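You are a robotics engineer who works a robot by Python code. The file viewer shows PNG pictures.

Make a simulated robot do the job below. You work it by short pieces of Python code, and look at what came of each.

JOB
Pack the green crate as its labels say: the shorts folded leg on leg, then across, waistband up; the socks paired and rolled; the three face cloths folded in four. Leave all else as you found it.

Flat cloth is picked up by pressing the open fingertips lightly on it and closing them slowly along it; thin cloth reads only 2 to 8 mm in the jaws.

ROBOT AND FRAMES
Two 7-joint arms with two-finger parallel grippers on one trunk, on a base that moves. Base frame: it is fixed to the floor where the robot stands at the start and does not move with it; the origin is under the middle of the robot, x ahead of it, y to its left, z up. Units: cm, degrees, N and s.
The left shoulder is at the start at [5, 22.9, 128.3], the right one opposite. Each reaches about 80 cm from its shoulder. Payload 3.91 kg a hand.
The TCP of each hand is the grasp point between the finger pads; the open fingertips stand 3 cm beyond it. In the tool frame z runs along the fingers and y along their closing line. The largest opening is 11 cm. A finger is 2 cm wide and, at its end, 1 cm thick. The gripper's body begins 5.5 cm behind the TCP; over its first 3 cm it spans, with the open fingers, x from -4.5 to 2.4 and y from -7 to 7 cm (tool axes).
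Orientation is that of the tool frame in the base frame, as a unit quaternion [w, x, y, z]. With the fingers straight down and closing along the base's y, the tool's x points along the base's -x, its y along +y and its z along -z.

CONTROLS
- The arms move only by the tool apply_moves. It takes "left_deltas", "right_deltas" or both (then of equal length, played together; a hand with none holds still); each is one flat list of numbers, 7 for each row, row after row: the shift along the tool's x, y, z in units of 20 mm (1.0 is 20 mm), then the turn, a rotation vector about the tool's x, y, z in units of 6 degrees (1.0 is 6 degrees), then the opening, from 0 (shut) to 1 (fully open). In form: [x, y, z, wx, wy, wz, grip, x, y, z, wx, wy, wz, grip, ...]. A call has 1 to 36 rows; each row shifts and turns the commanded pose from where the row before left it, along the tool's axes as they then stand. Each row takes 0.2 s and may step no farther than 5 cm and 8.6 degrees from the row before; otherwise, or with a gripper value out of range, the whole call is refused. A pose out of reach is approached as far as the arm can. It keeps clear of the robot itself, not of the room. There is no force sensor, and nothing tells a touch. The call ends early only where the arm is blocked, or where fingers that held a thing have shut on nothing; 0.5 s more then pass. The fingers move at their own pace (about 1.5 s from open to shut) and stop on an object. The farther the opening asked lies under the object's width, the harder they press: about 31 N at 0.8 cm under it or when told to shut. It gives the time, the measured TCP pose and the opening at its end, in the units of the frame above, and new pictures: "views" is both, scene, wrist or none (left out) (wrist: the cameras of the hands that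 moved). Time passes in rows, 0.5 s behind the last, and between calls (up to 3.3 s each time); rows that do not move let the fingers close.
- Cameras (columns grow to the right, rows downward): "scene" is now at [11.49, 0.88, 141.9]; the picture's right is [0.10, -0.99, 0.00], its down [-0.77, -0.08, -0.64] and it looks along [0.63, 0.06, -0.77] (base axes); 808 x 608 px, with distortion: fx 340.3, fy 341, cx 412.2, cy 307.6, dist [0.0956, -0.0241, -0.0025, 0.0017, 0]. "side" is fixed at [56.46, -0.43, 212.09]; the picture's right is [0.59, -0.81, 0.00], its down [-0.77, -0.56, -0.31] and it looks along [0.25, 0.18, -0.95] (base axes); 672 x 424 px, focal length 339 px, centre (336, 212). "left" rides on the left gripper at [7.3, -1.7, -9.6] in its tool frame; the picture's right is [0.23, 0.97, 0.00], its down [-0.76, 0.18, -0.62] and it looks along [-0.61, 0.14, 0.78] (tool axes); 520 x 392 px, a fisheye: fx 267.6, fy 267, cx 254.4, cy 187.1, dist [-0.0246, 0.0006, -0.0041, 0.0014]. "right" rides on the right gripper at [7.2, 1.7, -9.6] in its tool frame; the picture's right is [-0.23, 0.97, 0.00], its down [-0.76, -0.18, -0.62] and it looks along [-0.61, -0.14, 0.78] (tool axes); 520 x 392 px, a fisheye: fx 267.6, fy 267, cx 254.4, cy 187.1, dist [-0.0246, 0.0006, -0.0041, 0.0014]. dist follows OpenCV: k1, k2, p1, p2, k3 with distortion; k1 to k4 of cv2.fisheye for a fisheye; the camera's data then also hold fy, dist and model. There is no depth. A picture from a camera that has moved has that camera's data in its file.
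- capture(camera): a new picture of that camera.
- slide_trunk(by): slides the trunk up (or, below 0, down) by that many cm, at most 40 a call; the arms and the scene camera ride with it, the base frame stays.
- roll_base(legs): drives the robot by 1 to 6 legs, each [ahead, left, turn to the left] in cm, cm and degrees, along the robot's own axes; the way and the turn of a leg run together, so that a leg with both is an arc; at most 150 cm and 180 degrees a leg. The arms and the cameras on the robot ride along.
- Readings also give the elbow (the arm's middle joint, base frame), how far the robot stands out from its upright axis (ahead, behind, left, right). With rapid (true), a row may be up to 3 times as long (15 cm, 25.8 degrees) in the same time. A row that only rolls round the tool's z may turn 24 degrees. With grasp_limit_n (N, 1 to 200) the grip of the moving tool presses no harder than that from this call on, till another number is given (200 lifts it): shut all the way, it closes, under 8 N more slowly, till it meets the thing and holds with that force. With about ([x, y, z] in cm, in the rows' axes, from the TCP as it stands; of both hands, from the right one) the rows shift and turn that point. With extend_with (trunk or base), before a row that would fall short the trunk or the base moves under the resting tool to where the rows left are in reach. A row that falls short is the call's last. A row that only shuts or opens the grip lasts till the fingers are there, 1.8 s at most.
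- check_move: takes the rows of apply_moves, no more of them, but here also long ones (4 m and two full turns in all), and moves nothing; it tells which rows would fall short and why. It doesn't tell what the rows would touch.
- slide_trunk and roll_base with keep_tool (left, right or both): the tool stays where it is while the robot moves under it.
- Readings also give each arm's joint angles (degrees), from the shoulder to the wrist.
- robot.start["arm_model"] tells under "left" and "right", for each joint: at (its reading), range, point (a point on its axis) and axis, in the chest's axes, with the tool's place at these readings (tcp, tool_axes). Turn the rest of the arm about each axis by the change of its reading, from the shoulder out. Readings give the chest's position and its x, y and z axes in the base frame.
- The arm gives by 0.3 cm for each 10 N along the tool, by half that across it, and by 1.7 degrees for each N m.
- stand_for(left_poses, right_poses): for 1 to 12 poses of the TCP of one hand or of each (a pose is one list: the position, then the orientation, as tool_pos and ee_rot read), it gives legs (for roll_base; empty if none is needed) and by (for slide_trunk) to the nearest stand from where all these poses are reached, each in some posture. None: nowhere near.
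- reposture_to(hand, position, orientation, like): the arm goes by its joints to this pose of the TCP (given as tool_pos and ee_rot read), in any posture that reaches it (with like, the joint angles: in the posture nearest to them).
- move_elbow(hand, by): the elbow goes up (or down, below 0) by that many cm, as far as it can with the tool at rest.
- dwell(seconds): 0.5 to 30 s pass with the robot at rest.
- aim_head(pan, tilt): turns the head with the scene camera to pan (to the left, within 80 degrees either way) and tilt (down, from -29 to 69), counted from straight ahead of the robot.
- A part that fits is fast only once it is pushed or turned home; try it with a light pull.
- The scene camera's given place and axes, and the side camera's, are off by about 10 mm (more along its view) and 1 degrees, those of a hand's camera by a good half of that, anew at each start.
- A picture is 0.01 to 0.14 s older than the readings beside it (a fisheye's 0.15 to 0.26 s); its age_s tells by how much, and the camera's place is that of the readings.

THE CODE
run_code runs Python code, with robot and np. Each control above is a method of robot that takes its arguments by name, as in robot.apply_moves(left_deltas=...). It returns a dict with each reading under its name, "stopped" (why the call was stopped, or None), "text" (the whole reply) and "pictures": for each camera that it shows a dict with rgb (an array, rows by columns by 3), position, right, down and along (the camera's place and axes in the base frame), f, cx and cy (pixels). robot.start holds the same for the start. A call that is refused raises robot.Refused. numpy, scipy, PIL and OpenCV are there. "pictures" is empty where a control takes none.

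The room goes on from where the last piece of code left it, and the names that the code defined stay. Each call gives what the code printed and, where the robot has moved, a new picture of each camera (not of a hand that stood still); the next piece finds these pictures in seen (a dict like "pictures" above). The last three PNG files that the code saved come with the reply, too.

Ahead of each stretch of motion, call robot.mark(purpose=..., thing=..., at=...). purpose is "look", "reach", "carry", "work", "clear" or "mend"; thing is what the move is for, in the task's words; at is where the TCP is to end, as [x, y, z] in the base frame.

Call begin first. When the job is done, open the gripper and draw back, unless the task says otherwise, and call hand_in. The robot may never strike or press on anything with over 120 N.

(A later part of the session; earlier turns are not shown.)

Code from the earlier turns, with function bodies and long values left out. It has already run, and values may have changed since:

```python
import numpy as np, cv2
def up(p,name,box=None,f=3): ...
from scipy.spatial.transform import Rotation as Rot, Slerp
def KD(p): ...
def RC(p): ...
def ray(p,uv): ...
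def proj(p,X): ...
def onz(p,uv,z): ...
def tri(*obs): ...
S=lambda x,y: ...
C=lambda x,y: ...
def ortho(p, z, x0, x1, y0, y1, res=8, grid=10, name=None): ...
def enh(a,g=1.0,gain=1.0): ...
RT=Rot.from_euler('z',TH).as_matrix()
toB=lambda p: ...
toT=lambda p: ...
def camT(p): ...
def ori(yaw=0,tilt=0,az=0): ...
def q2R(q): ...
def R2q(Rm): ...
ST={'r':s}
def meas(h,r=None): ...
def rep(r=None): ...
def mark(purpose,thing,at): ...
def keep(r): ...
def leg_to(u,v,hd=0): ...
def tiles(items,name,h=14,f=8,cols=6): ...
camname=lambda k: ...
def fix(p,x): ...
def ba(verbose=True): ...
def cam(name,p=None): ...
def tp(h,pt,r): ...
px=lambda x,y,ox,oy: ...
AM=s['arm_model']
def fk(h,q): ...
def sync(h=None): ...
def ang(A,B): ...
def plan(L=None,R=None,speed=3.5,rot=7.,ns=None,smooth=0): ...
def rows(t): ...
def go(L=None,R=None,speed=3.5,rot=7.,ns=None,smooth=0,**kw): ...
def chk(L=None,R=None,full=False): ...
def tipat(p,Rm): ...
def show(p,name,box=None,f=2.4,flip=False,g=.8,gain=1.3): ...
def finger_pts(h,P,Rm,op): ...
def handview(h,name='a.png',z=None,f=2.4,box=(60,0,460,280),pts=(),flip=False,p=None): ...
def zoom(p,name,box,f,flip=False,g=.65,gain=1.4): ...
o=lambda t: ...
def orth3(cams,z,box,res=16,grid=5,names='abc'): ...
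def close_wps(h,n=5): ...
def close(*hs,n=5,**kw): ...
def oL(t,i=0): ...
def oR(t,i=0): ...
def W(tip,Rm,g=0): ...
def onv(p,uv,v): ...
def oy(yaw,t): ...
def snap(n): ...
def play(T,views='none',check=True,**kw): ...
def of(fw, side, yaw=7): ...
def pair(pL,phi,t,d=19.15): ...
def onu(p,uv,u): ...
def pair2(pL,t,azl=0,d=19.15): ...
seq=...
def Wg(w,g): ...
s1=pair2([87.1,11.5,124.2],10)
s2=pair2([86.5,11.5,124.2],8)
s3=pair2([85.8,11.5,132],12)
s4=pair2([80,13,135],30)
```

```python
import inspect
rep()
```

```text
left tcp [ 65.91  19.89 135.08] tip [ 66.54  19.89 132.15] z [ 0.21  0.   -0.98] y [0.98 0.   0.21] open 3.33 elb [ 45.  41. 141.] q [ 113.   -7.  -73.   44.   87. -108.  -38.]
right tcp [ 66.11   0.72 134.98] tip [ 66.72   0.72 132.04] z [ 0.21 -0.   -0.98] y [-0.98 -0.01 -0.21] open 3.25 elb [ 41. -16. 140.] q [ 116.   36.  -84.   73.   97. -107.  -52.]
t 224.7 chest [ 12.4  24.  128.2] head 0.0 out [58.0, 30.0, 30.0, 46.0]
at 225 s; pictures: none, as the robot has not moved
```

```python
s=snap('scene'); sd=snap('side')
show(s,'a.png',f=1.6); show(sd,'b.png',f=2)
orth3([s],80.5,(45,120,-40,62),res=11,names='c')
```

```text
at 225 s; pictures: a.png, b.png, c.png
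```

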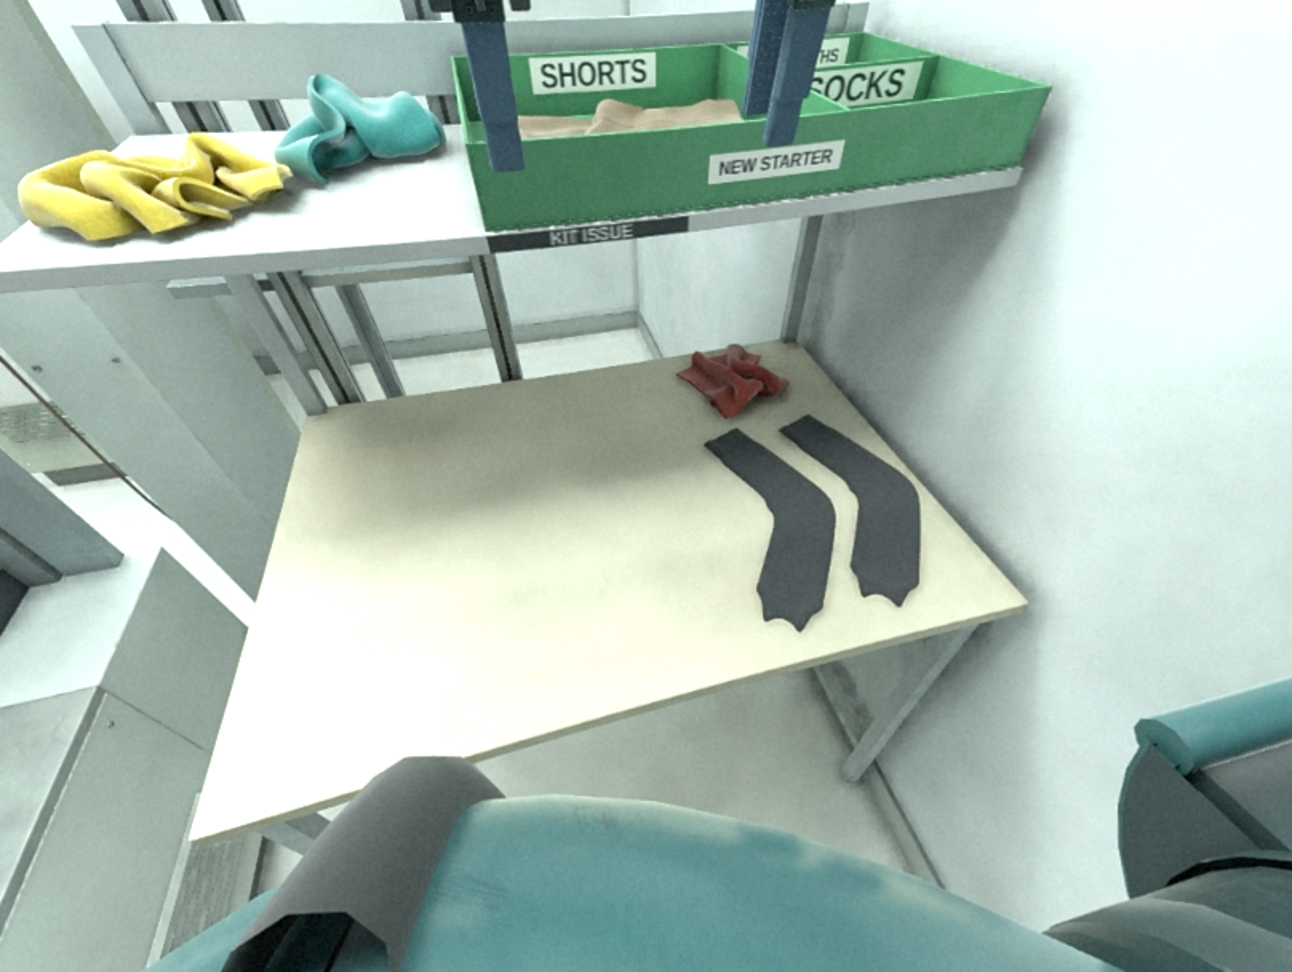

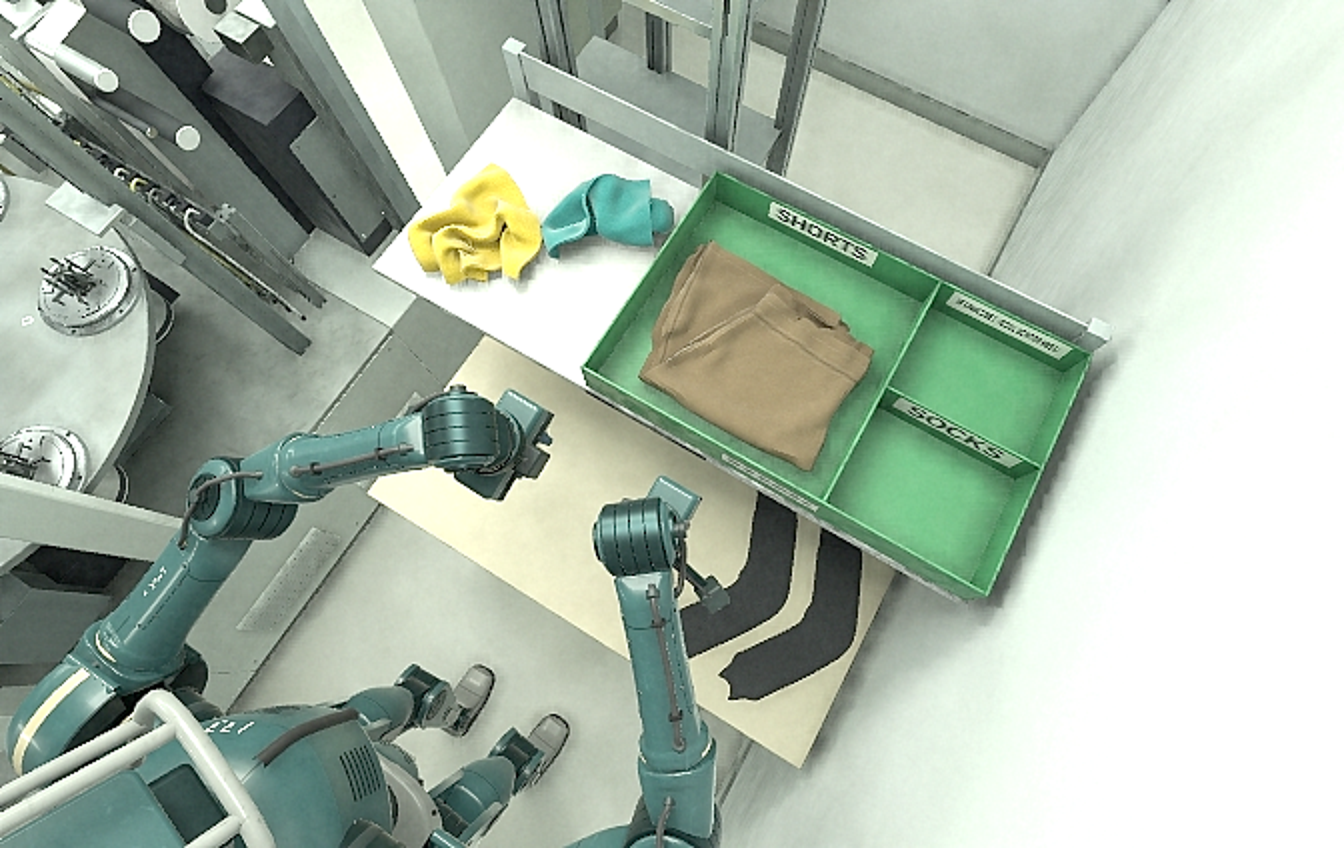

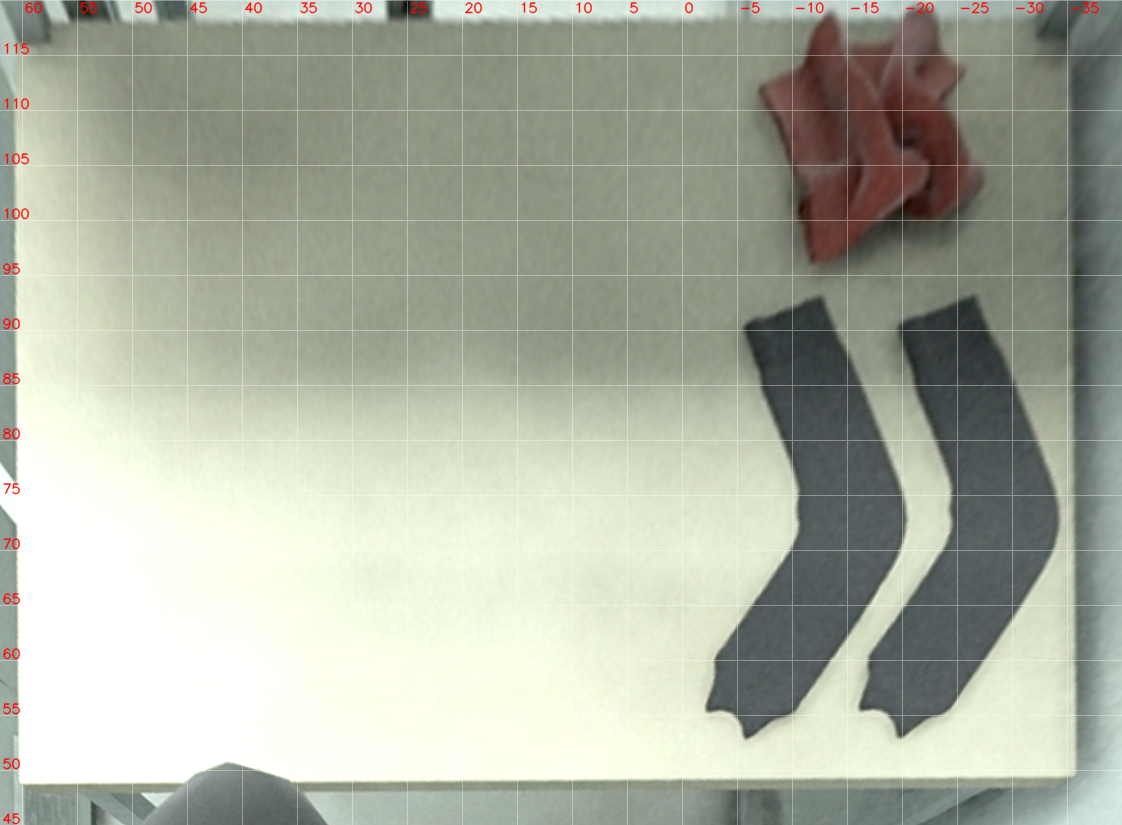

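```python
for h in('left','right'): print(h,np.round(AM[h]['range']).tolist())
from scipy.optimize import least_squares
def chestT():
    r=ST['r']; return toT(r['chest position']), RT.T@np.array(r['chest axes']).T
def fkT(h,q):
    c,A=chestT(); p,Rm,pts=fk(h,q); return c+A@p,A@Rm,c+pts@A.T
for h in('left','right'):
    p,Rm,pts=fkT(h,ST['r'][h+'_joint angles']); print(h,p.round(1),pts.round(0).tolist())
def ik(h,p,Rm,q0,w=None,fixq={}):
    lo,hi=np.array(AM[h]['range']).T
    def f(q):
        P,Q,_=fkT(h,q)
        e=[*(P-p),*(Rot.from_matrix(Rm.T@Q).as_rotvec()*30),*((q-q0)*(0.002 if w is None else w))]
        e+=[(q[i]-x)*.5 for i,x in fixq.items()]
        return e
    s=least_squares(f,np.clip(q0,lo+1,hi-1),bounds=(lo,hi)); P,Q,pts=fkT(h,s.x)
    return s.x.round(0),round(np.linalg.norm(P-p),2),round(ang(Q,Rm),1),pts[3].round(0)
qr=np.array(ST['r']['right_joint angles'])
print(ik('right',np.array([56,-19,83.3]),ori(55,0,0),qr))
print(ik('right',np.array([64,12,128]),ori(135,0,0),qr))
```

```text
left [[-66.0, 170.0], [-23.0, 147.0], [-147.0, 147.0], [2.0, 144.0], [-164.0, 164.0], [-115.0, 115.0], [-172.0, 172.0]]
right [[-66.0, 170.0], [-23.0, 147.0], [-147.0, 147.0], [2.0, 144.0], [-164.0, 164.0], [-115.0, 115.0], [-172.0, 172.0]]
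left [ 65.9  19.9 135.1] [[17.0, 40.0, 128.0], [17.0, 47.0, 128.0], [26.0, 46.0, 132.0], [45.0, 41.0, 141.0], [52.0, 35.0, 145.0], [62.0, 20.0, 154.0], [63.0, 20.0, 148.0]]
right [ 66.1   0.7 135. ] [[17.0, 8.0, 128.0], [17.0, 1.0, 128.0], [24.0, -4.0, 131.0], [41.0, -16.0, 140.0], [49.0, -11.0, 145.0], [62.0, 1.0, 154.0], [63.0, 1.0, 148.0]]
(array([  65.,   60., -104.,   76.,   85.,  -53.,  -36.]), np.float64(0.0), np.float64(0.0), array([ 33., -25., 121.]))
(array([ 108.,   23.,  -83.,   73.,  102., -108.,  -82.]), np.float64(0.0), np.float64(0.0), array([ 45.,  -9., 137.]))
at 225 s; pictures: none, as the robot has not moved
```

```python
Rs=ori(55,0,0); fd=np.array([np.cos(np.radians(-35)),np.sin(np.radians(-35)),0])
mark('reach','sock (toe of the right one)',[56.25,-19.5,83.3])
r=go(R=[W([56.25,-19.5,86],Rs,.45)],speed=4,views='none'); rep()
p=handview('right','a.png',z=80.4,box=(60,0,460,300))
orth3([p],80.6,(48,68,-30,0),res=36,grid=2,names='b')
```

```text
left tcp [ 65.9   19.9  135.09] tip [ 66.53  19.9  132.16] z [ 0.21  0.   -0.98] y [0.98 0.   0.21] open 3.33 elb [ 45.  41. 141.] q [ 113.   -7.  -73.   44.   87. -108.  -38.]
right tcp [ 56.25 -19.48  88.92] tip [ 56.24 -19.47  85.92] z [-0.  0. -1.] y [-0.82  0.57  0.  ] open 5.02 elb [ 31. -26. 123.] q [  70.   66. -101.   83.   85.  -60.  -36.]
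t 227.8 chest [ 12.4  24.  128.1] head 0.0 out [58.0, 30.0, 30.0, 56.0]
at 228 s; pictures: scene, right, side, a.png, b.png
```

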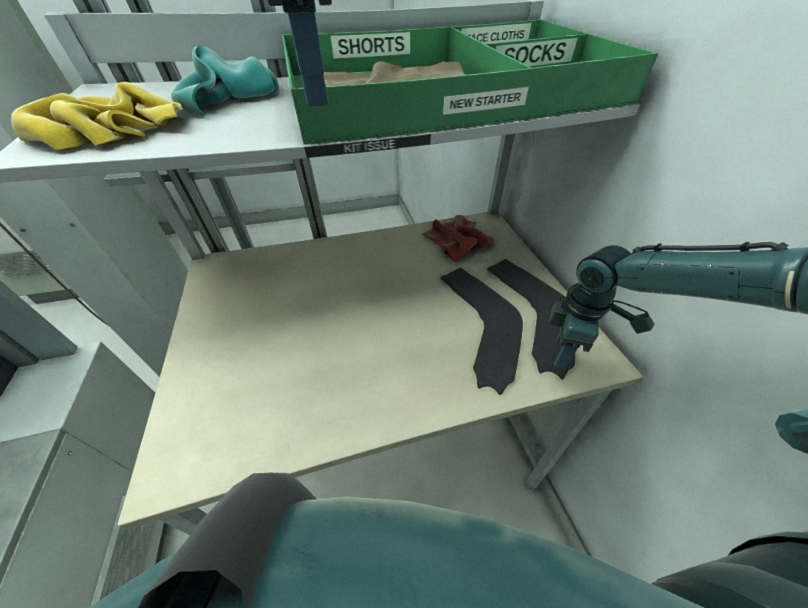

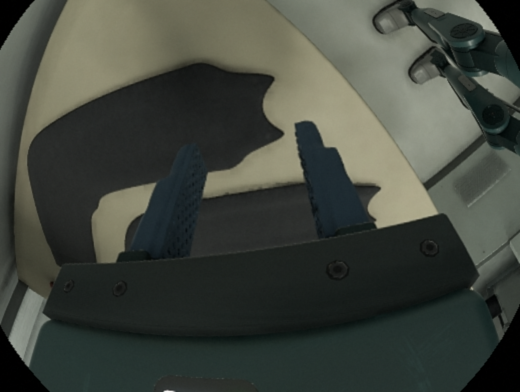

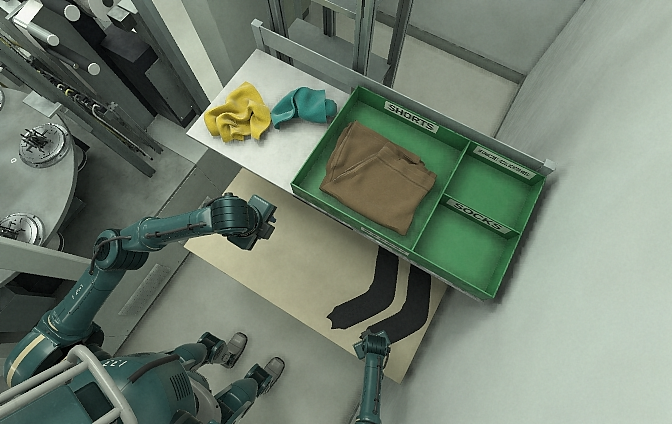

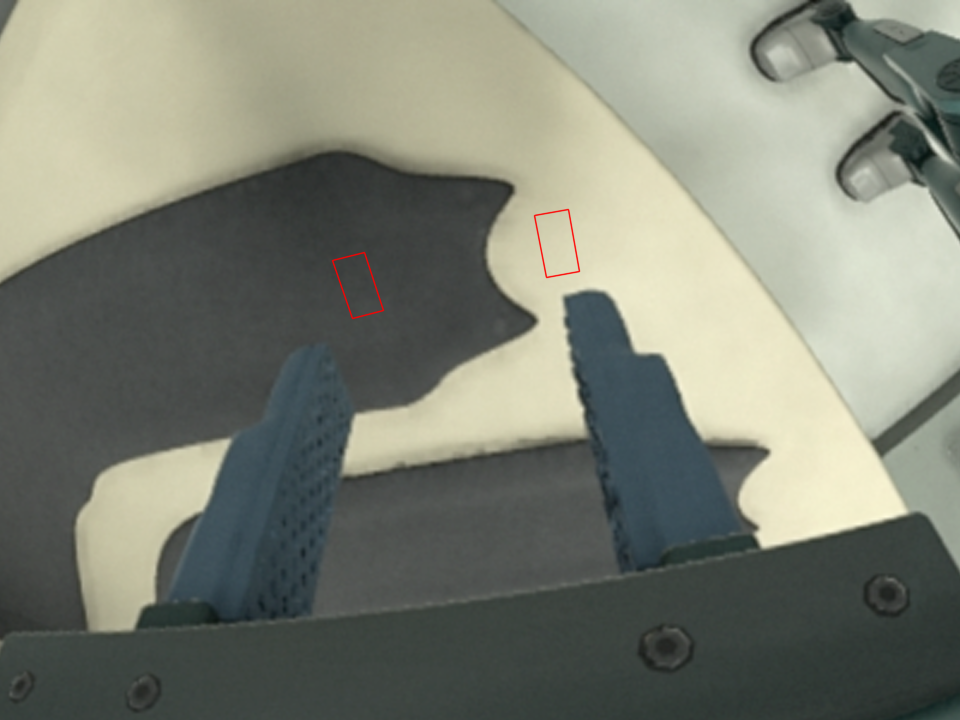

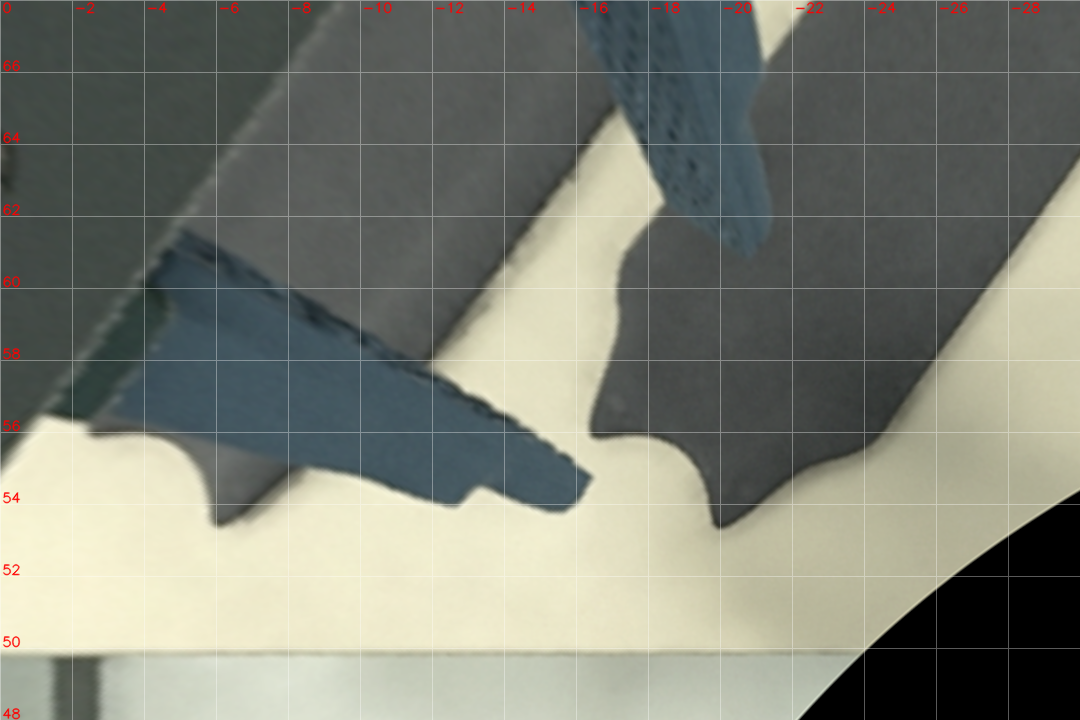

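```python
mark('reach','sock (toe of the right one)',[56.9,-19.95,83.3])
r=go(R=[([56.9,-19.95,85],Rs,.45),([56.9,-19.95,83.25],Rs,.45),(None,None,.2),(None,None,0)],speed=[3,1.2,1,1],views='none'); rep()
if r['right_opening']>0.15:
    mark('carry','sock onto its mate',[65,-12,105])
    r=go(R=[W([58,-20.5,86],Rs),W([65,-20,101],Rs),W([66,-11,103],Rs)],speed=[2.5,3.5,3],smooth=1,views='none'); rep()
s=snap('scene'); show(s,'a.png',(380,180,700,450),3.2)
```

```text
left tcp [ 65.86  19.94 135.11] tip [ 66.49  19.94 132.18] z [ 0.21  0.   -0.98] y [0.98 0.   0.21] open 3.33 elb [ 45.  41. 141.] q [ 113.   -7.  -73.   44.   87. -108.  -37.]
right tcp [ 57.1  -19.92  83.53] tip [ 57.11 -19.92  80.53] z [ 0. -0. -1.] y [-0.82  0.57 -0.  ] open 0.38 elb [ 33. -24. 120.] q [  65.   59. -102.   72.   87.  -54.  -39.]
t 234.8 chest [ 12.3  24.1 128.3] head 0.0 out [58.0, 30.0, 30.0, 54.0]
left tcp [ 65.9   19.85 135.09] tip [ 66.53  19.85 132.16] z [ 0.21  0.   -0.98] y [0.98 0.   0.21] open 3.33 elb [ 45.  41. 141.] q [ 113.   -7.  -73.   44.   87. -108.  -38.]
right tcp [ 66.06 -11.05 105.98] tip [ 66.04 -11.04 102.98] z [-0.01  0.   -1.  ] y [-0.82  0.57  0.01] open 0.38 elb [ 38. -22. 128.] q [ 90.  52. -95.  77.  91. -85. -30.]
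t 237.8 chest [ 12.4  24.  128.1] head 0.0 out [60.0, 30.0, 30.0, 52.0]
at 238 s; pictures: scene, right, side, a.png
```

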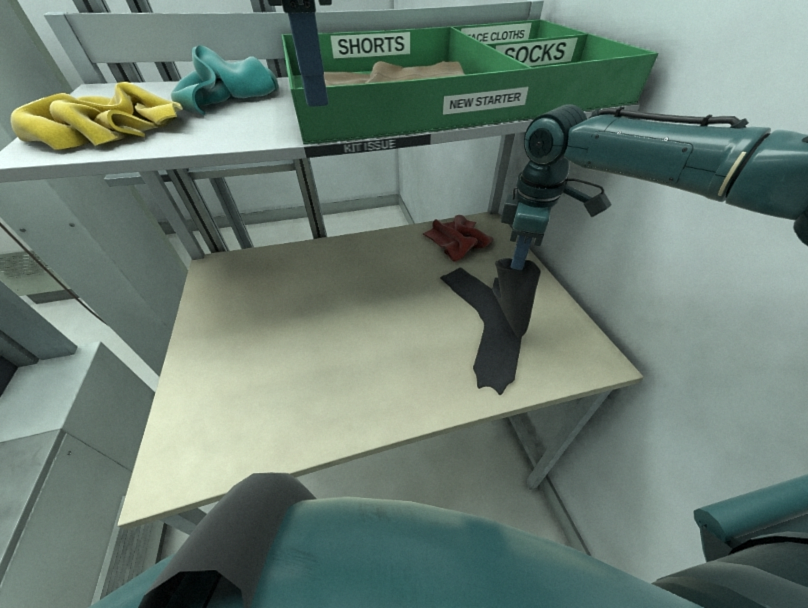

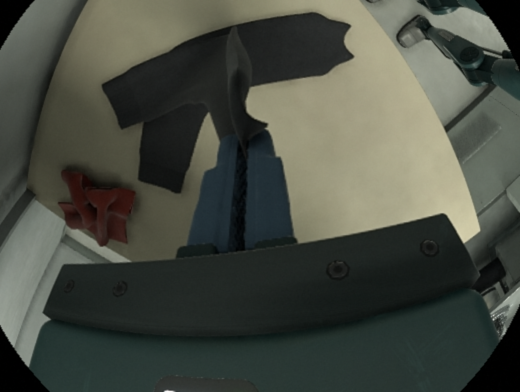

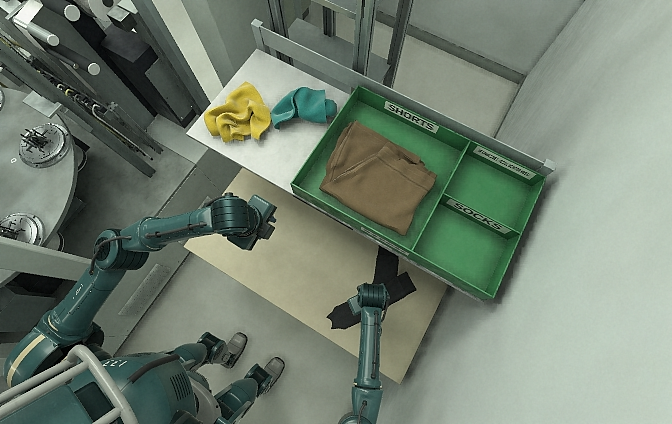

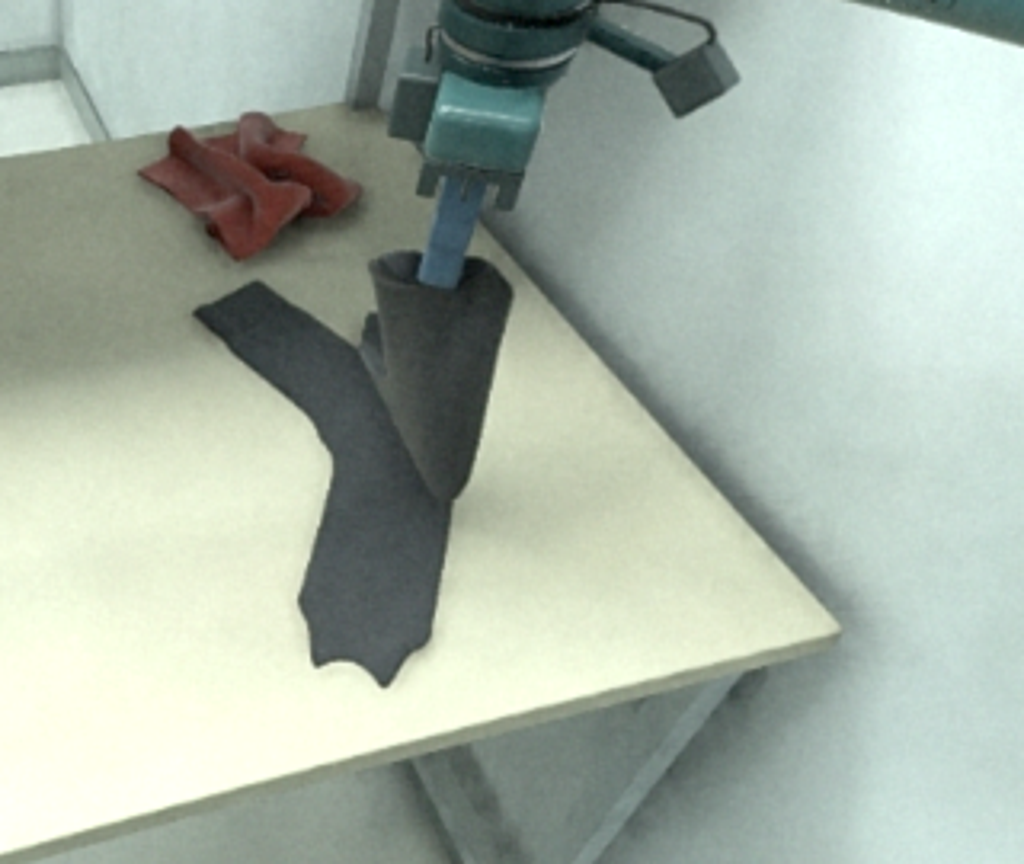

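```python
mark('carry','sock onto its mate',[57.6,-6.5,84.8])
r=go(R=[W([62,-5.5,95],Rs),W([58.5,-6,86],Rs),W([57.6,-6.5,81.9],Rs),W([57.6,-6.5,81.9],Rs,.3),W([57.4,-6.4,83.2],Rs,.58)],speed=[3,3,2,1,1],smooth=0,views='none'); rep()
p=handview('right','a.png',z=80.4,box=(0,0,460,300))
s=snap('scene'); show(s,'b.png',(380,180,700,450),3.2)
```

```text
left tcp [ 65.92  19.89 135.08] tip [ 66.55  19.89 132.15] z [ 0.21  0.   -0.98] y [0.98 0.   0.21] open 3.33 elb [ 45.  41. 141.] q [ 113.   -7.  -73.   44.   87. -108.  -38.]
right tcp [57.34 -6.39 86.17] tip [57.34 -6.39 83.17] z [-0. -0. -1.] y [-0.82  0.57  0.  ] open 6.35 elb [ 37. -22. 121.] q [  69.   52. -104.   88.   77.  -60.  -14.]
t 241.8 chest [ 12.4  24.  128.2] head 0.0 out [58.0, 30.0, 30.0, 53.0]
at 242 s; pictures: scene, right, side, a.png, b.png
```

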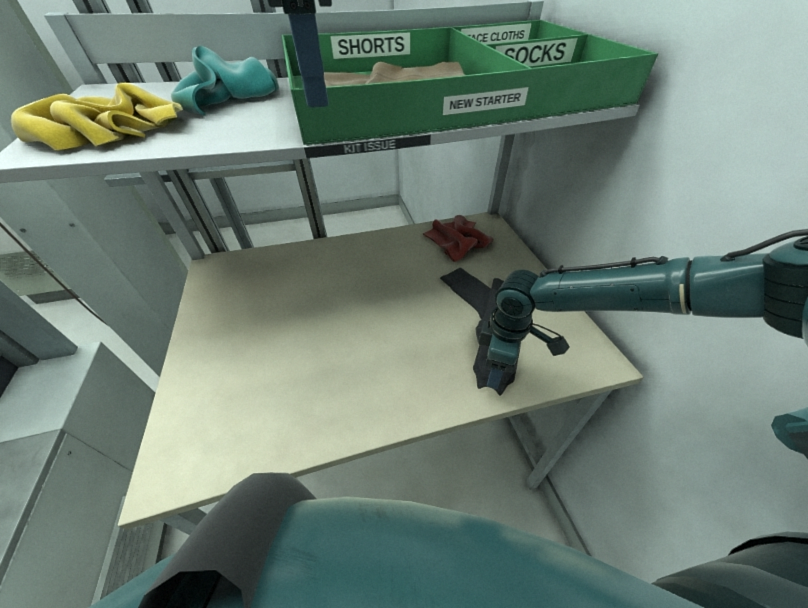

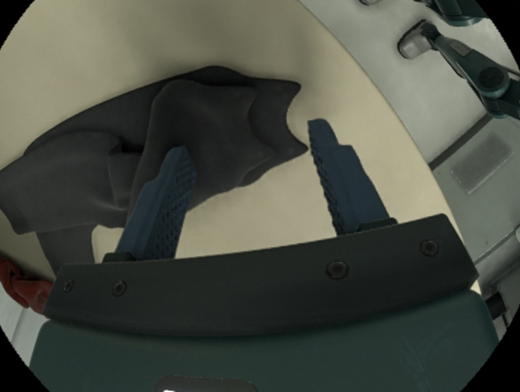

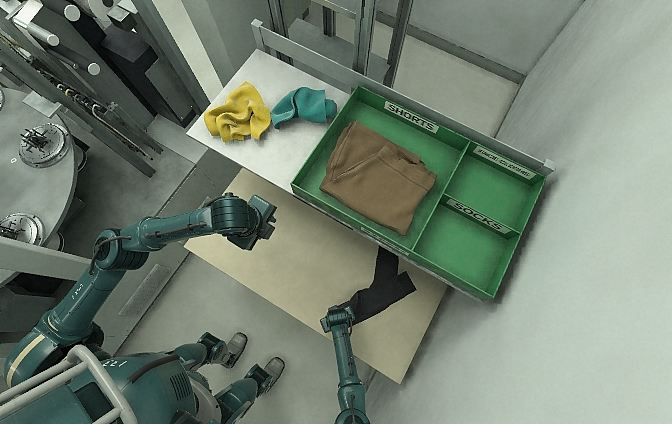

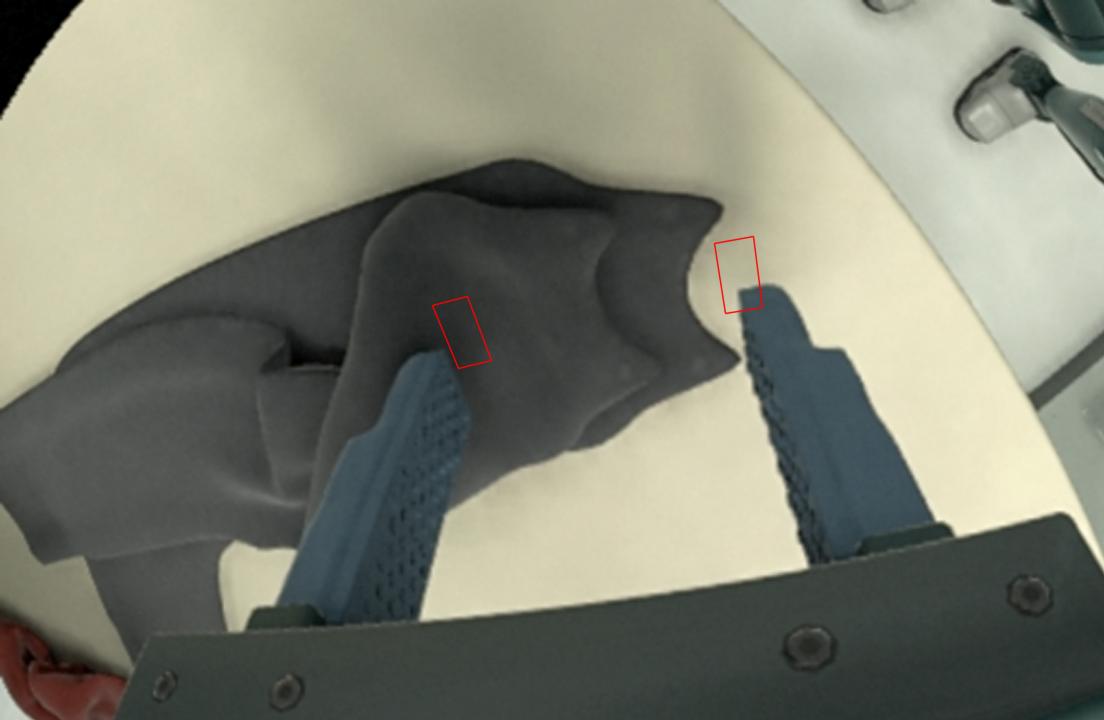

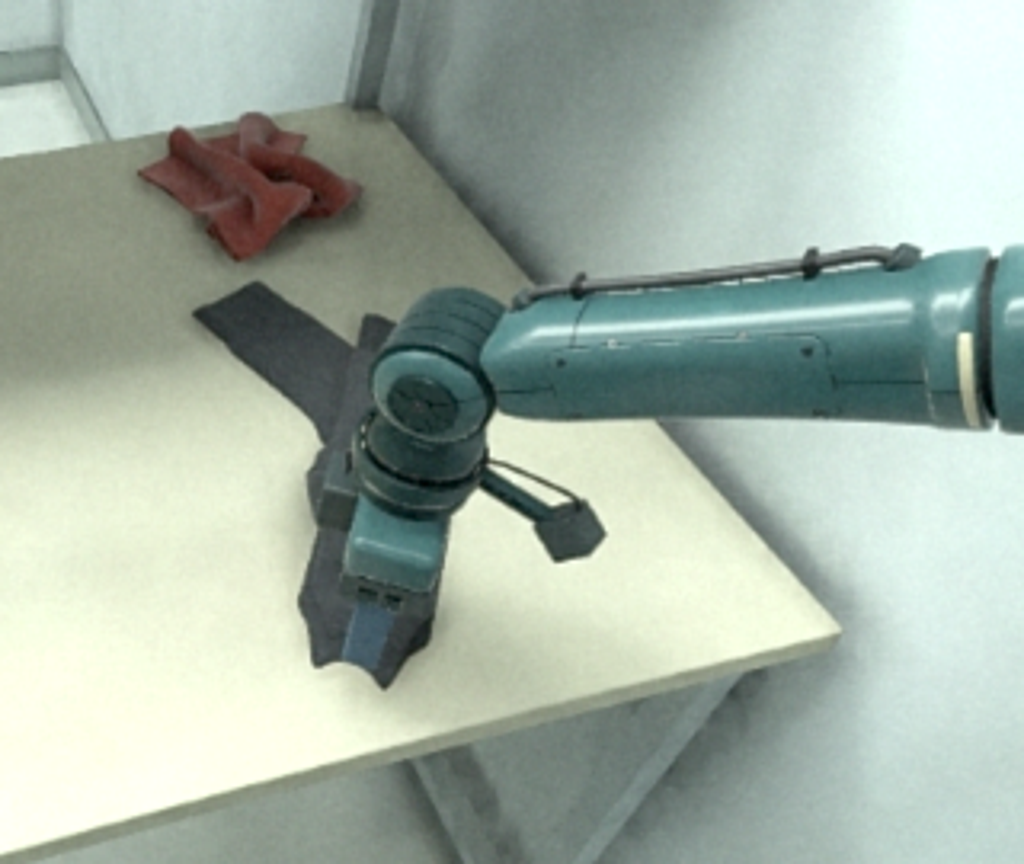

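```python
def straight(tip,pitch,roll_sum,q0=np.array([40,70,-80,70,-150,0,-150.])):
    lo,hi=np.array(AM['left']['range']).T
    q57=(roll_sum*160/328,roll_sum*168/328)
    def f(x):
        q=[*x,q57[0],0,q57[1]]; P,Q,pts=fkT('left',q)
        return [*(P+3*Q[:,2]-tip),(np.degrees(np.arcsin(-Q[2,2]))-pitch)*.5]
    s=least_squares(f,q0[:4],bounds=(lo[:4],hi[:4])); q=np.array([*s.x,q57[0],0,q57[1]]); P,Q,pts=fkT('left',q)
    return q,P,Q,pts,s.cost
for tip in([66,10,123],[66,14,121],[68,16,121]):
  for pitch in(-10,0,10):
    for rs in(-328,328):
        q,P,Q,pts,c=straight(np.array(tip,float),pitch,rs)
        print(tip,pitch,rs,q.round(0),'az',round(np.degrees(np.arctan2(Q[1,2],Q[0,2]))),'y',Q[:,1].round(2),'x',Q[:,0].round(2),'elb',pts[3].round(0),round(c,3))
```

```text
[66, 10, 123] -10 -328 [  62.   21.  -70.   94. -160.    0. -168.] az -66 y [0.74 0.42 0.53] x [ 0.55  0.08 -0.83] elb [ 44.  56. 115.] 0.0
[66, 10, 123] -10 328 [ 62.  21. -70.  94. 160.   0. 168.] az -66 y [-0.17  0.11  0.98] x [0.9  0.42 0.11] elb [ 44.  56. 115.] 0.0
[66, 10, 123] 0 -328 [  80.   25.  -87.   94. -160.    0. -168.] az -70 y [0.62 0.23 0.75] x [ 0.71  0.26 -0.66] elb [ 46.  58. 123.] 0.0
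[66, 10, 123] 0 328 [ 80.  25. -87.  94. 160.   0. 168.] az -70 y [-0.37 -0.14  0.92] x [0.86 0.32 0.39] elb [ 46.  58. 123.] 0.0
[66, 10, 123] 10 -328 [  98.   23. -103.   94. -160.    0. -168.] az -70 y [0.46 0.   0.89] x [ 0.82  0.38 -0.42] elb [ 46.  57. 132.] 0.0
[66, 10, 123] 10 328 [  98.   23. -103.   94.  160.    0.  168.] az -70 y [-0.54 -0.34  0.77] x [0.77 0.17 0.61] elb [ 46.  57. 132.] 0.0
[66, 14, 121] -10 -328 [  56.   27.  -67.   99. -160.    0. -168.] az -63 y [0.74 0.47 0.48] x [ 0.5   0.08 -0.86] elb [ 41.  59. 113.] 0.0
[66, 14, 121] -10 328 [ 56.  27. -67.  99. 160.   0. 168.] az -63 y [-0.12  0.13  0.98] x [0.89 0.45 0.05] elb [ 41.  59. 113.] 0.0
[66, 14, 121] 0 -328 [  75.   31.  -84.   99. -160.    0. -168.] az -67 y [0.65 0.27 0.71] x [ 0.66  0.28 -0.7 ] elb [ 44.  61. 121.] 0.0
[66, 14, 121] 0 328 [ 75.  31. -84.  99. 160.   0. 168.] az -67 y [-0.31 -0.13  0.94] x [0.87 0.36 0.33] elb [ 44.  61. 121.] 0.0
[66, 14, 121] 10 -328 [  94.   30. -102.   99. -160.    0. -168.] az -68 y [0.52 0.04 0.86] x [ 0.77  0.4  -0.49] elb [ 45.  61. 130.] 0.0
[66, 14, 121] 10 328 [  94.   30. -102.   99.  160.    0.  168.] az -68 y [-0.47 -0.34  0.81] x [0.8  0.22 0.56] elb [ 45.  61. 130.] 0.0
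[68, 16, 121] -10 -328 [  56.   28.  -65.   98. -160.    0. -168.] az -60 y [0.72 0.51 0.47] x [ 0.49  0.11 -0.86] elb [ 41.  60. 113.] 0.0
[68, 16, 121] -10 328 [ 56.  28. -65.  98. 160.   0. 168.] az -60 y [-0.13  0.13  0.98] x [0.86 0.5  0.05] elb [ 41.  60. 113.] 0.0
[68, 16, 121] 0 -328 [  75.   33.  -84.   98. -160.    0. -168.] az -64 y [0.63 0.3  0.71] x [ 0.64  0.31 -0.7 ] elb [ 44.  62. 121.] 0.0
[68, 16, 121] 0 328 [ 75.  33. -84.  98. 160.   0. 168.] az -64 y [-0.3  -0.14  0.94] x [0.85 0.41 0.33] elb [ 44.  62. 121.] 0.0
[68, 16, 121] 10 -328 [  95.   32. -102.   98. -160.    0. -168.] az -65 y [0.51 0.07 0.86] x [ 0.75  0.44 -0.48] elb [ 45.  62. 130.] 0.0
[68, 16, 121] 10 328 [  95.   32. -102.   98.  160.    0.  168.] az -65 y [-0.45 -0.37  0.81] x [0.79 0.26 0.56] elb [ 45.  62. 130.] 0.0
at 242 s; pictures: none, as the robot has not moved
```

```python
G=np.array([64,14,122.])
q,P,Q,pts,c=straight(G,0,-283); print(q.round(1),P,Q.round(2),c)
q0=np.array(ST['r']['left_joint angles'])
for t in np.linspace(0,1,11):
    p,Rm,pt=fkT('left',q0+(q-q0)*t)
    ext=[p+Rm@np.array(x) for x in([0,0,3],[10,-2,-9.6],[-4.5,7,-5.5],[-4.5,-7,-5.5],[2.4,7,-5.5],[2.4,-7,-5.5])]
    print(round(t,1),ext[0].round(0),'maxu',round(max(e[0] for e in ext),1),pt[3].round(0))
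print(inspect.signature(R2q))
```

```text
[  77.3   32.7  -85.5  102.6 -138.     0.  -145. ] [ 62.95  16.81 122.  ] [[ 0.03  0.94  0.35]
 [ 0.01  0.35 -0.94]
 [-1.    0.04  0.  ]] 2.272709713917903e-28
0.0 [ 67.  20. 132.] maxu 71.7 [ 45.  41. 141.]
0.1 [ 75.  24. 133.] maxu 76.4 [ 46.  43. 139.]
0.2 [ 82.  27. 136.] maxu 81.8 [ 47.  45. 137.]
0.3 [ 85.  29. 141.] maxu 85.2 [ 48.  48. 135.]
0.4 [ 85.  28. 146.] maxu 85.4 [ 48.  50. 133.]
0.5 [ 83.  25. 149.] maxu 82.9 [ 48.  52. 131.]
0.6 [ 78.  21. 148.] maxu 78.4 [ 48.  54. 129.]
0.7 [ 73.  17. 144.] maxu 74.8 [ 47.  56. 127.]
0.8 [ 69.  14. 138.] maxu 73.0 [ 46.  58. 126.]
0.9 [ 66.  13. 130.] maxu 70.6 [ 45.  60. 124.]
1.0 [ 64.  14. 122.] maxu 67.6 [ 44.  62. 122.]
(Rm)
at 242 s; pictures: none, as the robot has not moved
```

```python
Rg=ori(55,3,-35)
mark('reach','both socks at the toes',[57.8,-6.7,83.3])
r=go(R=[W([57.9,-6.75,82.2],Rg,.66),W([57.9,-6.75,80.3],Rg,.66),(None,None,.35),(None,None,0)],speed=[2,1.2,1,1],views='none'); rep()
pL,RL,_=fkT('left',[77,33,-85,103,87,-20,-120]); print(pL,RL.round(2))
dW=Q[:,2].copy(); azW=np.degrees(np.arctan2(dW[1],dW[0])); Rh=ori(azW+180,0,0); print(azW)
if r['right_opening']>0.4:
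    mark('carry','pair of socks (to hang for rolling)',G+9*dW+[0,0,4.7])
    Rm1=ori(62,0,0); Rm2=ori(90,0,0)
    qa=np.array(ST['r']['left_joint angles']); qb=np.array([77,33,-85,103,87,-20,-120.])
    Lw=[(*fkT('left',qa+(qb-qa)*t)[:2],g) for t,g in((.2,.4),(.6,.5),(1,.6))]
    print([w[0].round(0) for w in Lw])
    chk(L=Lw,R=[W([60,-7.5,89],Rm1),W([66,-4,108],Rm2),W(G+11*dW+[0,0,1.7],Rh)])
p=handview('right','a.png',box=(0,0,460,300))
```

```text
left tcp [ 65.86  19.92 135.1 ] tip [ 66.49  19.92 132.17] z [ 0.21  0.   -0.98] y [0.98 0.   0.21] open 3.33 elb [ 45.  41. 141.] q [ 113.   -7.  -73.   44.   87. -108.  -38.]
right tcp [58.01 -6.64 83.68] tip [58.16 -6.73 80.69] z [ 0.05 -0.03 -1.  ] y [-0.82  0.58 -0.06] open 0.46 elb [ 37. -21. 119.] q [  67.   50. -104.   85.   72.  -56.  -11.]
t 245.5 chest [ 12.4  24.  128.2] head 0.0 out [58.0, 30.0, 30.0, 52.0]
[ 61.57  17.71 115.78] [[ 0.92 -0.25  0.29]
 [ 0.17 -0.41 -0.9 ]
 [ 0.34  0.88 -0.33]]
-69.4325178196779
[array([ 69.,  19., 130.]), array([ 70.,  17., 121.]), array([ 62.,  18., 116.])]
every row is in reach
at 246 s; pictures: scene, right, side, a.png
```

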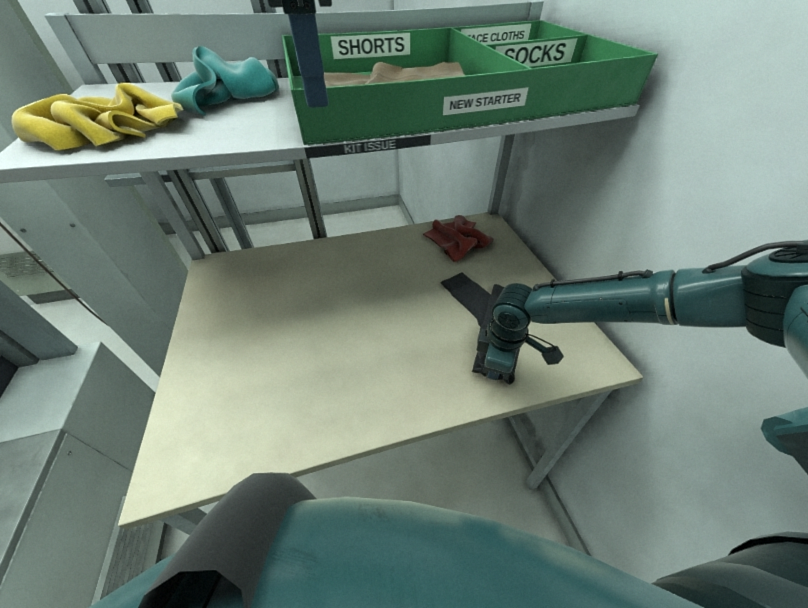

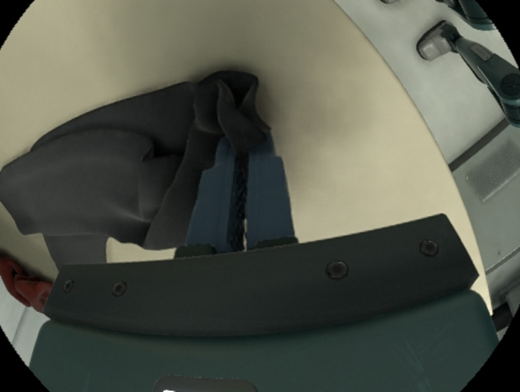

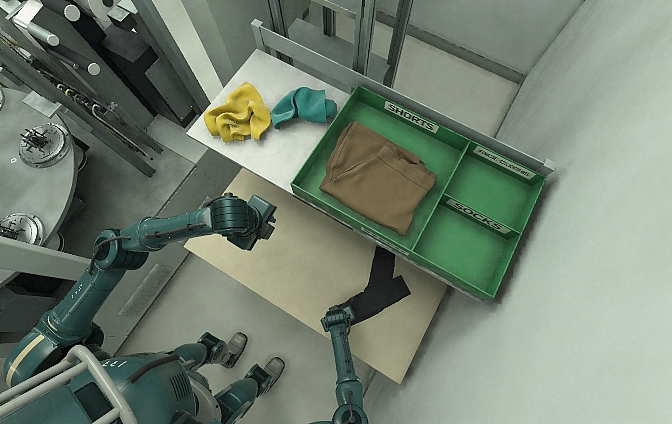

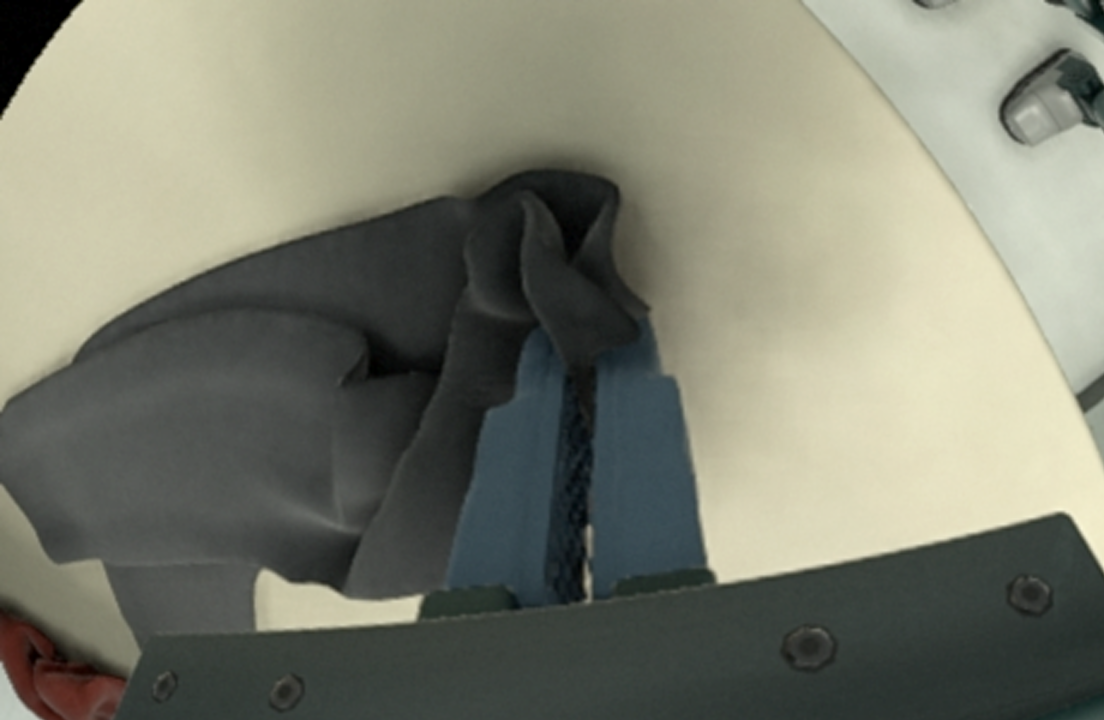

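```python
Lw[0]=(np.array([65,21,131.]),Lw[0][1],.4); Lw[1]=(np.array([63.5,21,123.]),Lw[1][1],.5); Lw[2]=(np.array([61.5,19,117.]),Lw[2][1],.6)
r=go(L=Lw,R=[W([60,-7.5,89],Rm1),W([66,-4,108],Rm2),W(G+11*dW+[0,0,1.7],Rh)],speed=[2.5,3.5,3],smooth=1,views='none'); rep()
s=snap('scene'); show(s,'a.png',(300,60,700,420),2.6)
l=snap('left'); show(l,'b.png',f=2)
```

```text
left tcp [ 61.49  19.07 116.97] tip [ 62.35  16.37 115.97] z [ 0.28 -0.9  -0.33] y [-0.25 -0.41  0.88] open 6.44 elb [ 42.  62. 117.] q [  64.   32.  -66.  104.   83.  -34. -124.]
right tcp [ 67.94   3.62 126.69] tip [ 67.93   3.63 123.69] z [-0.  0. -1.] y [-0.94 -0.35  0.  ] open 0.46 elb [ 44. -12. 137.] q [ 109.   30.  -89.   65.  101. -106.  -73.]
t 251.8 chest [ 12.4  24.  128.2] head 0.0 out [62.0, 30.0, 44.0, 42.0]
at 252 s; pictures: scene, right, left, side, a.png, b.png
```

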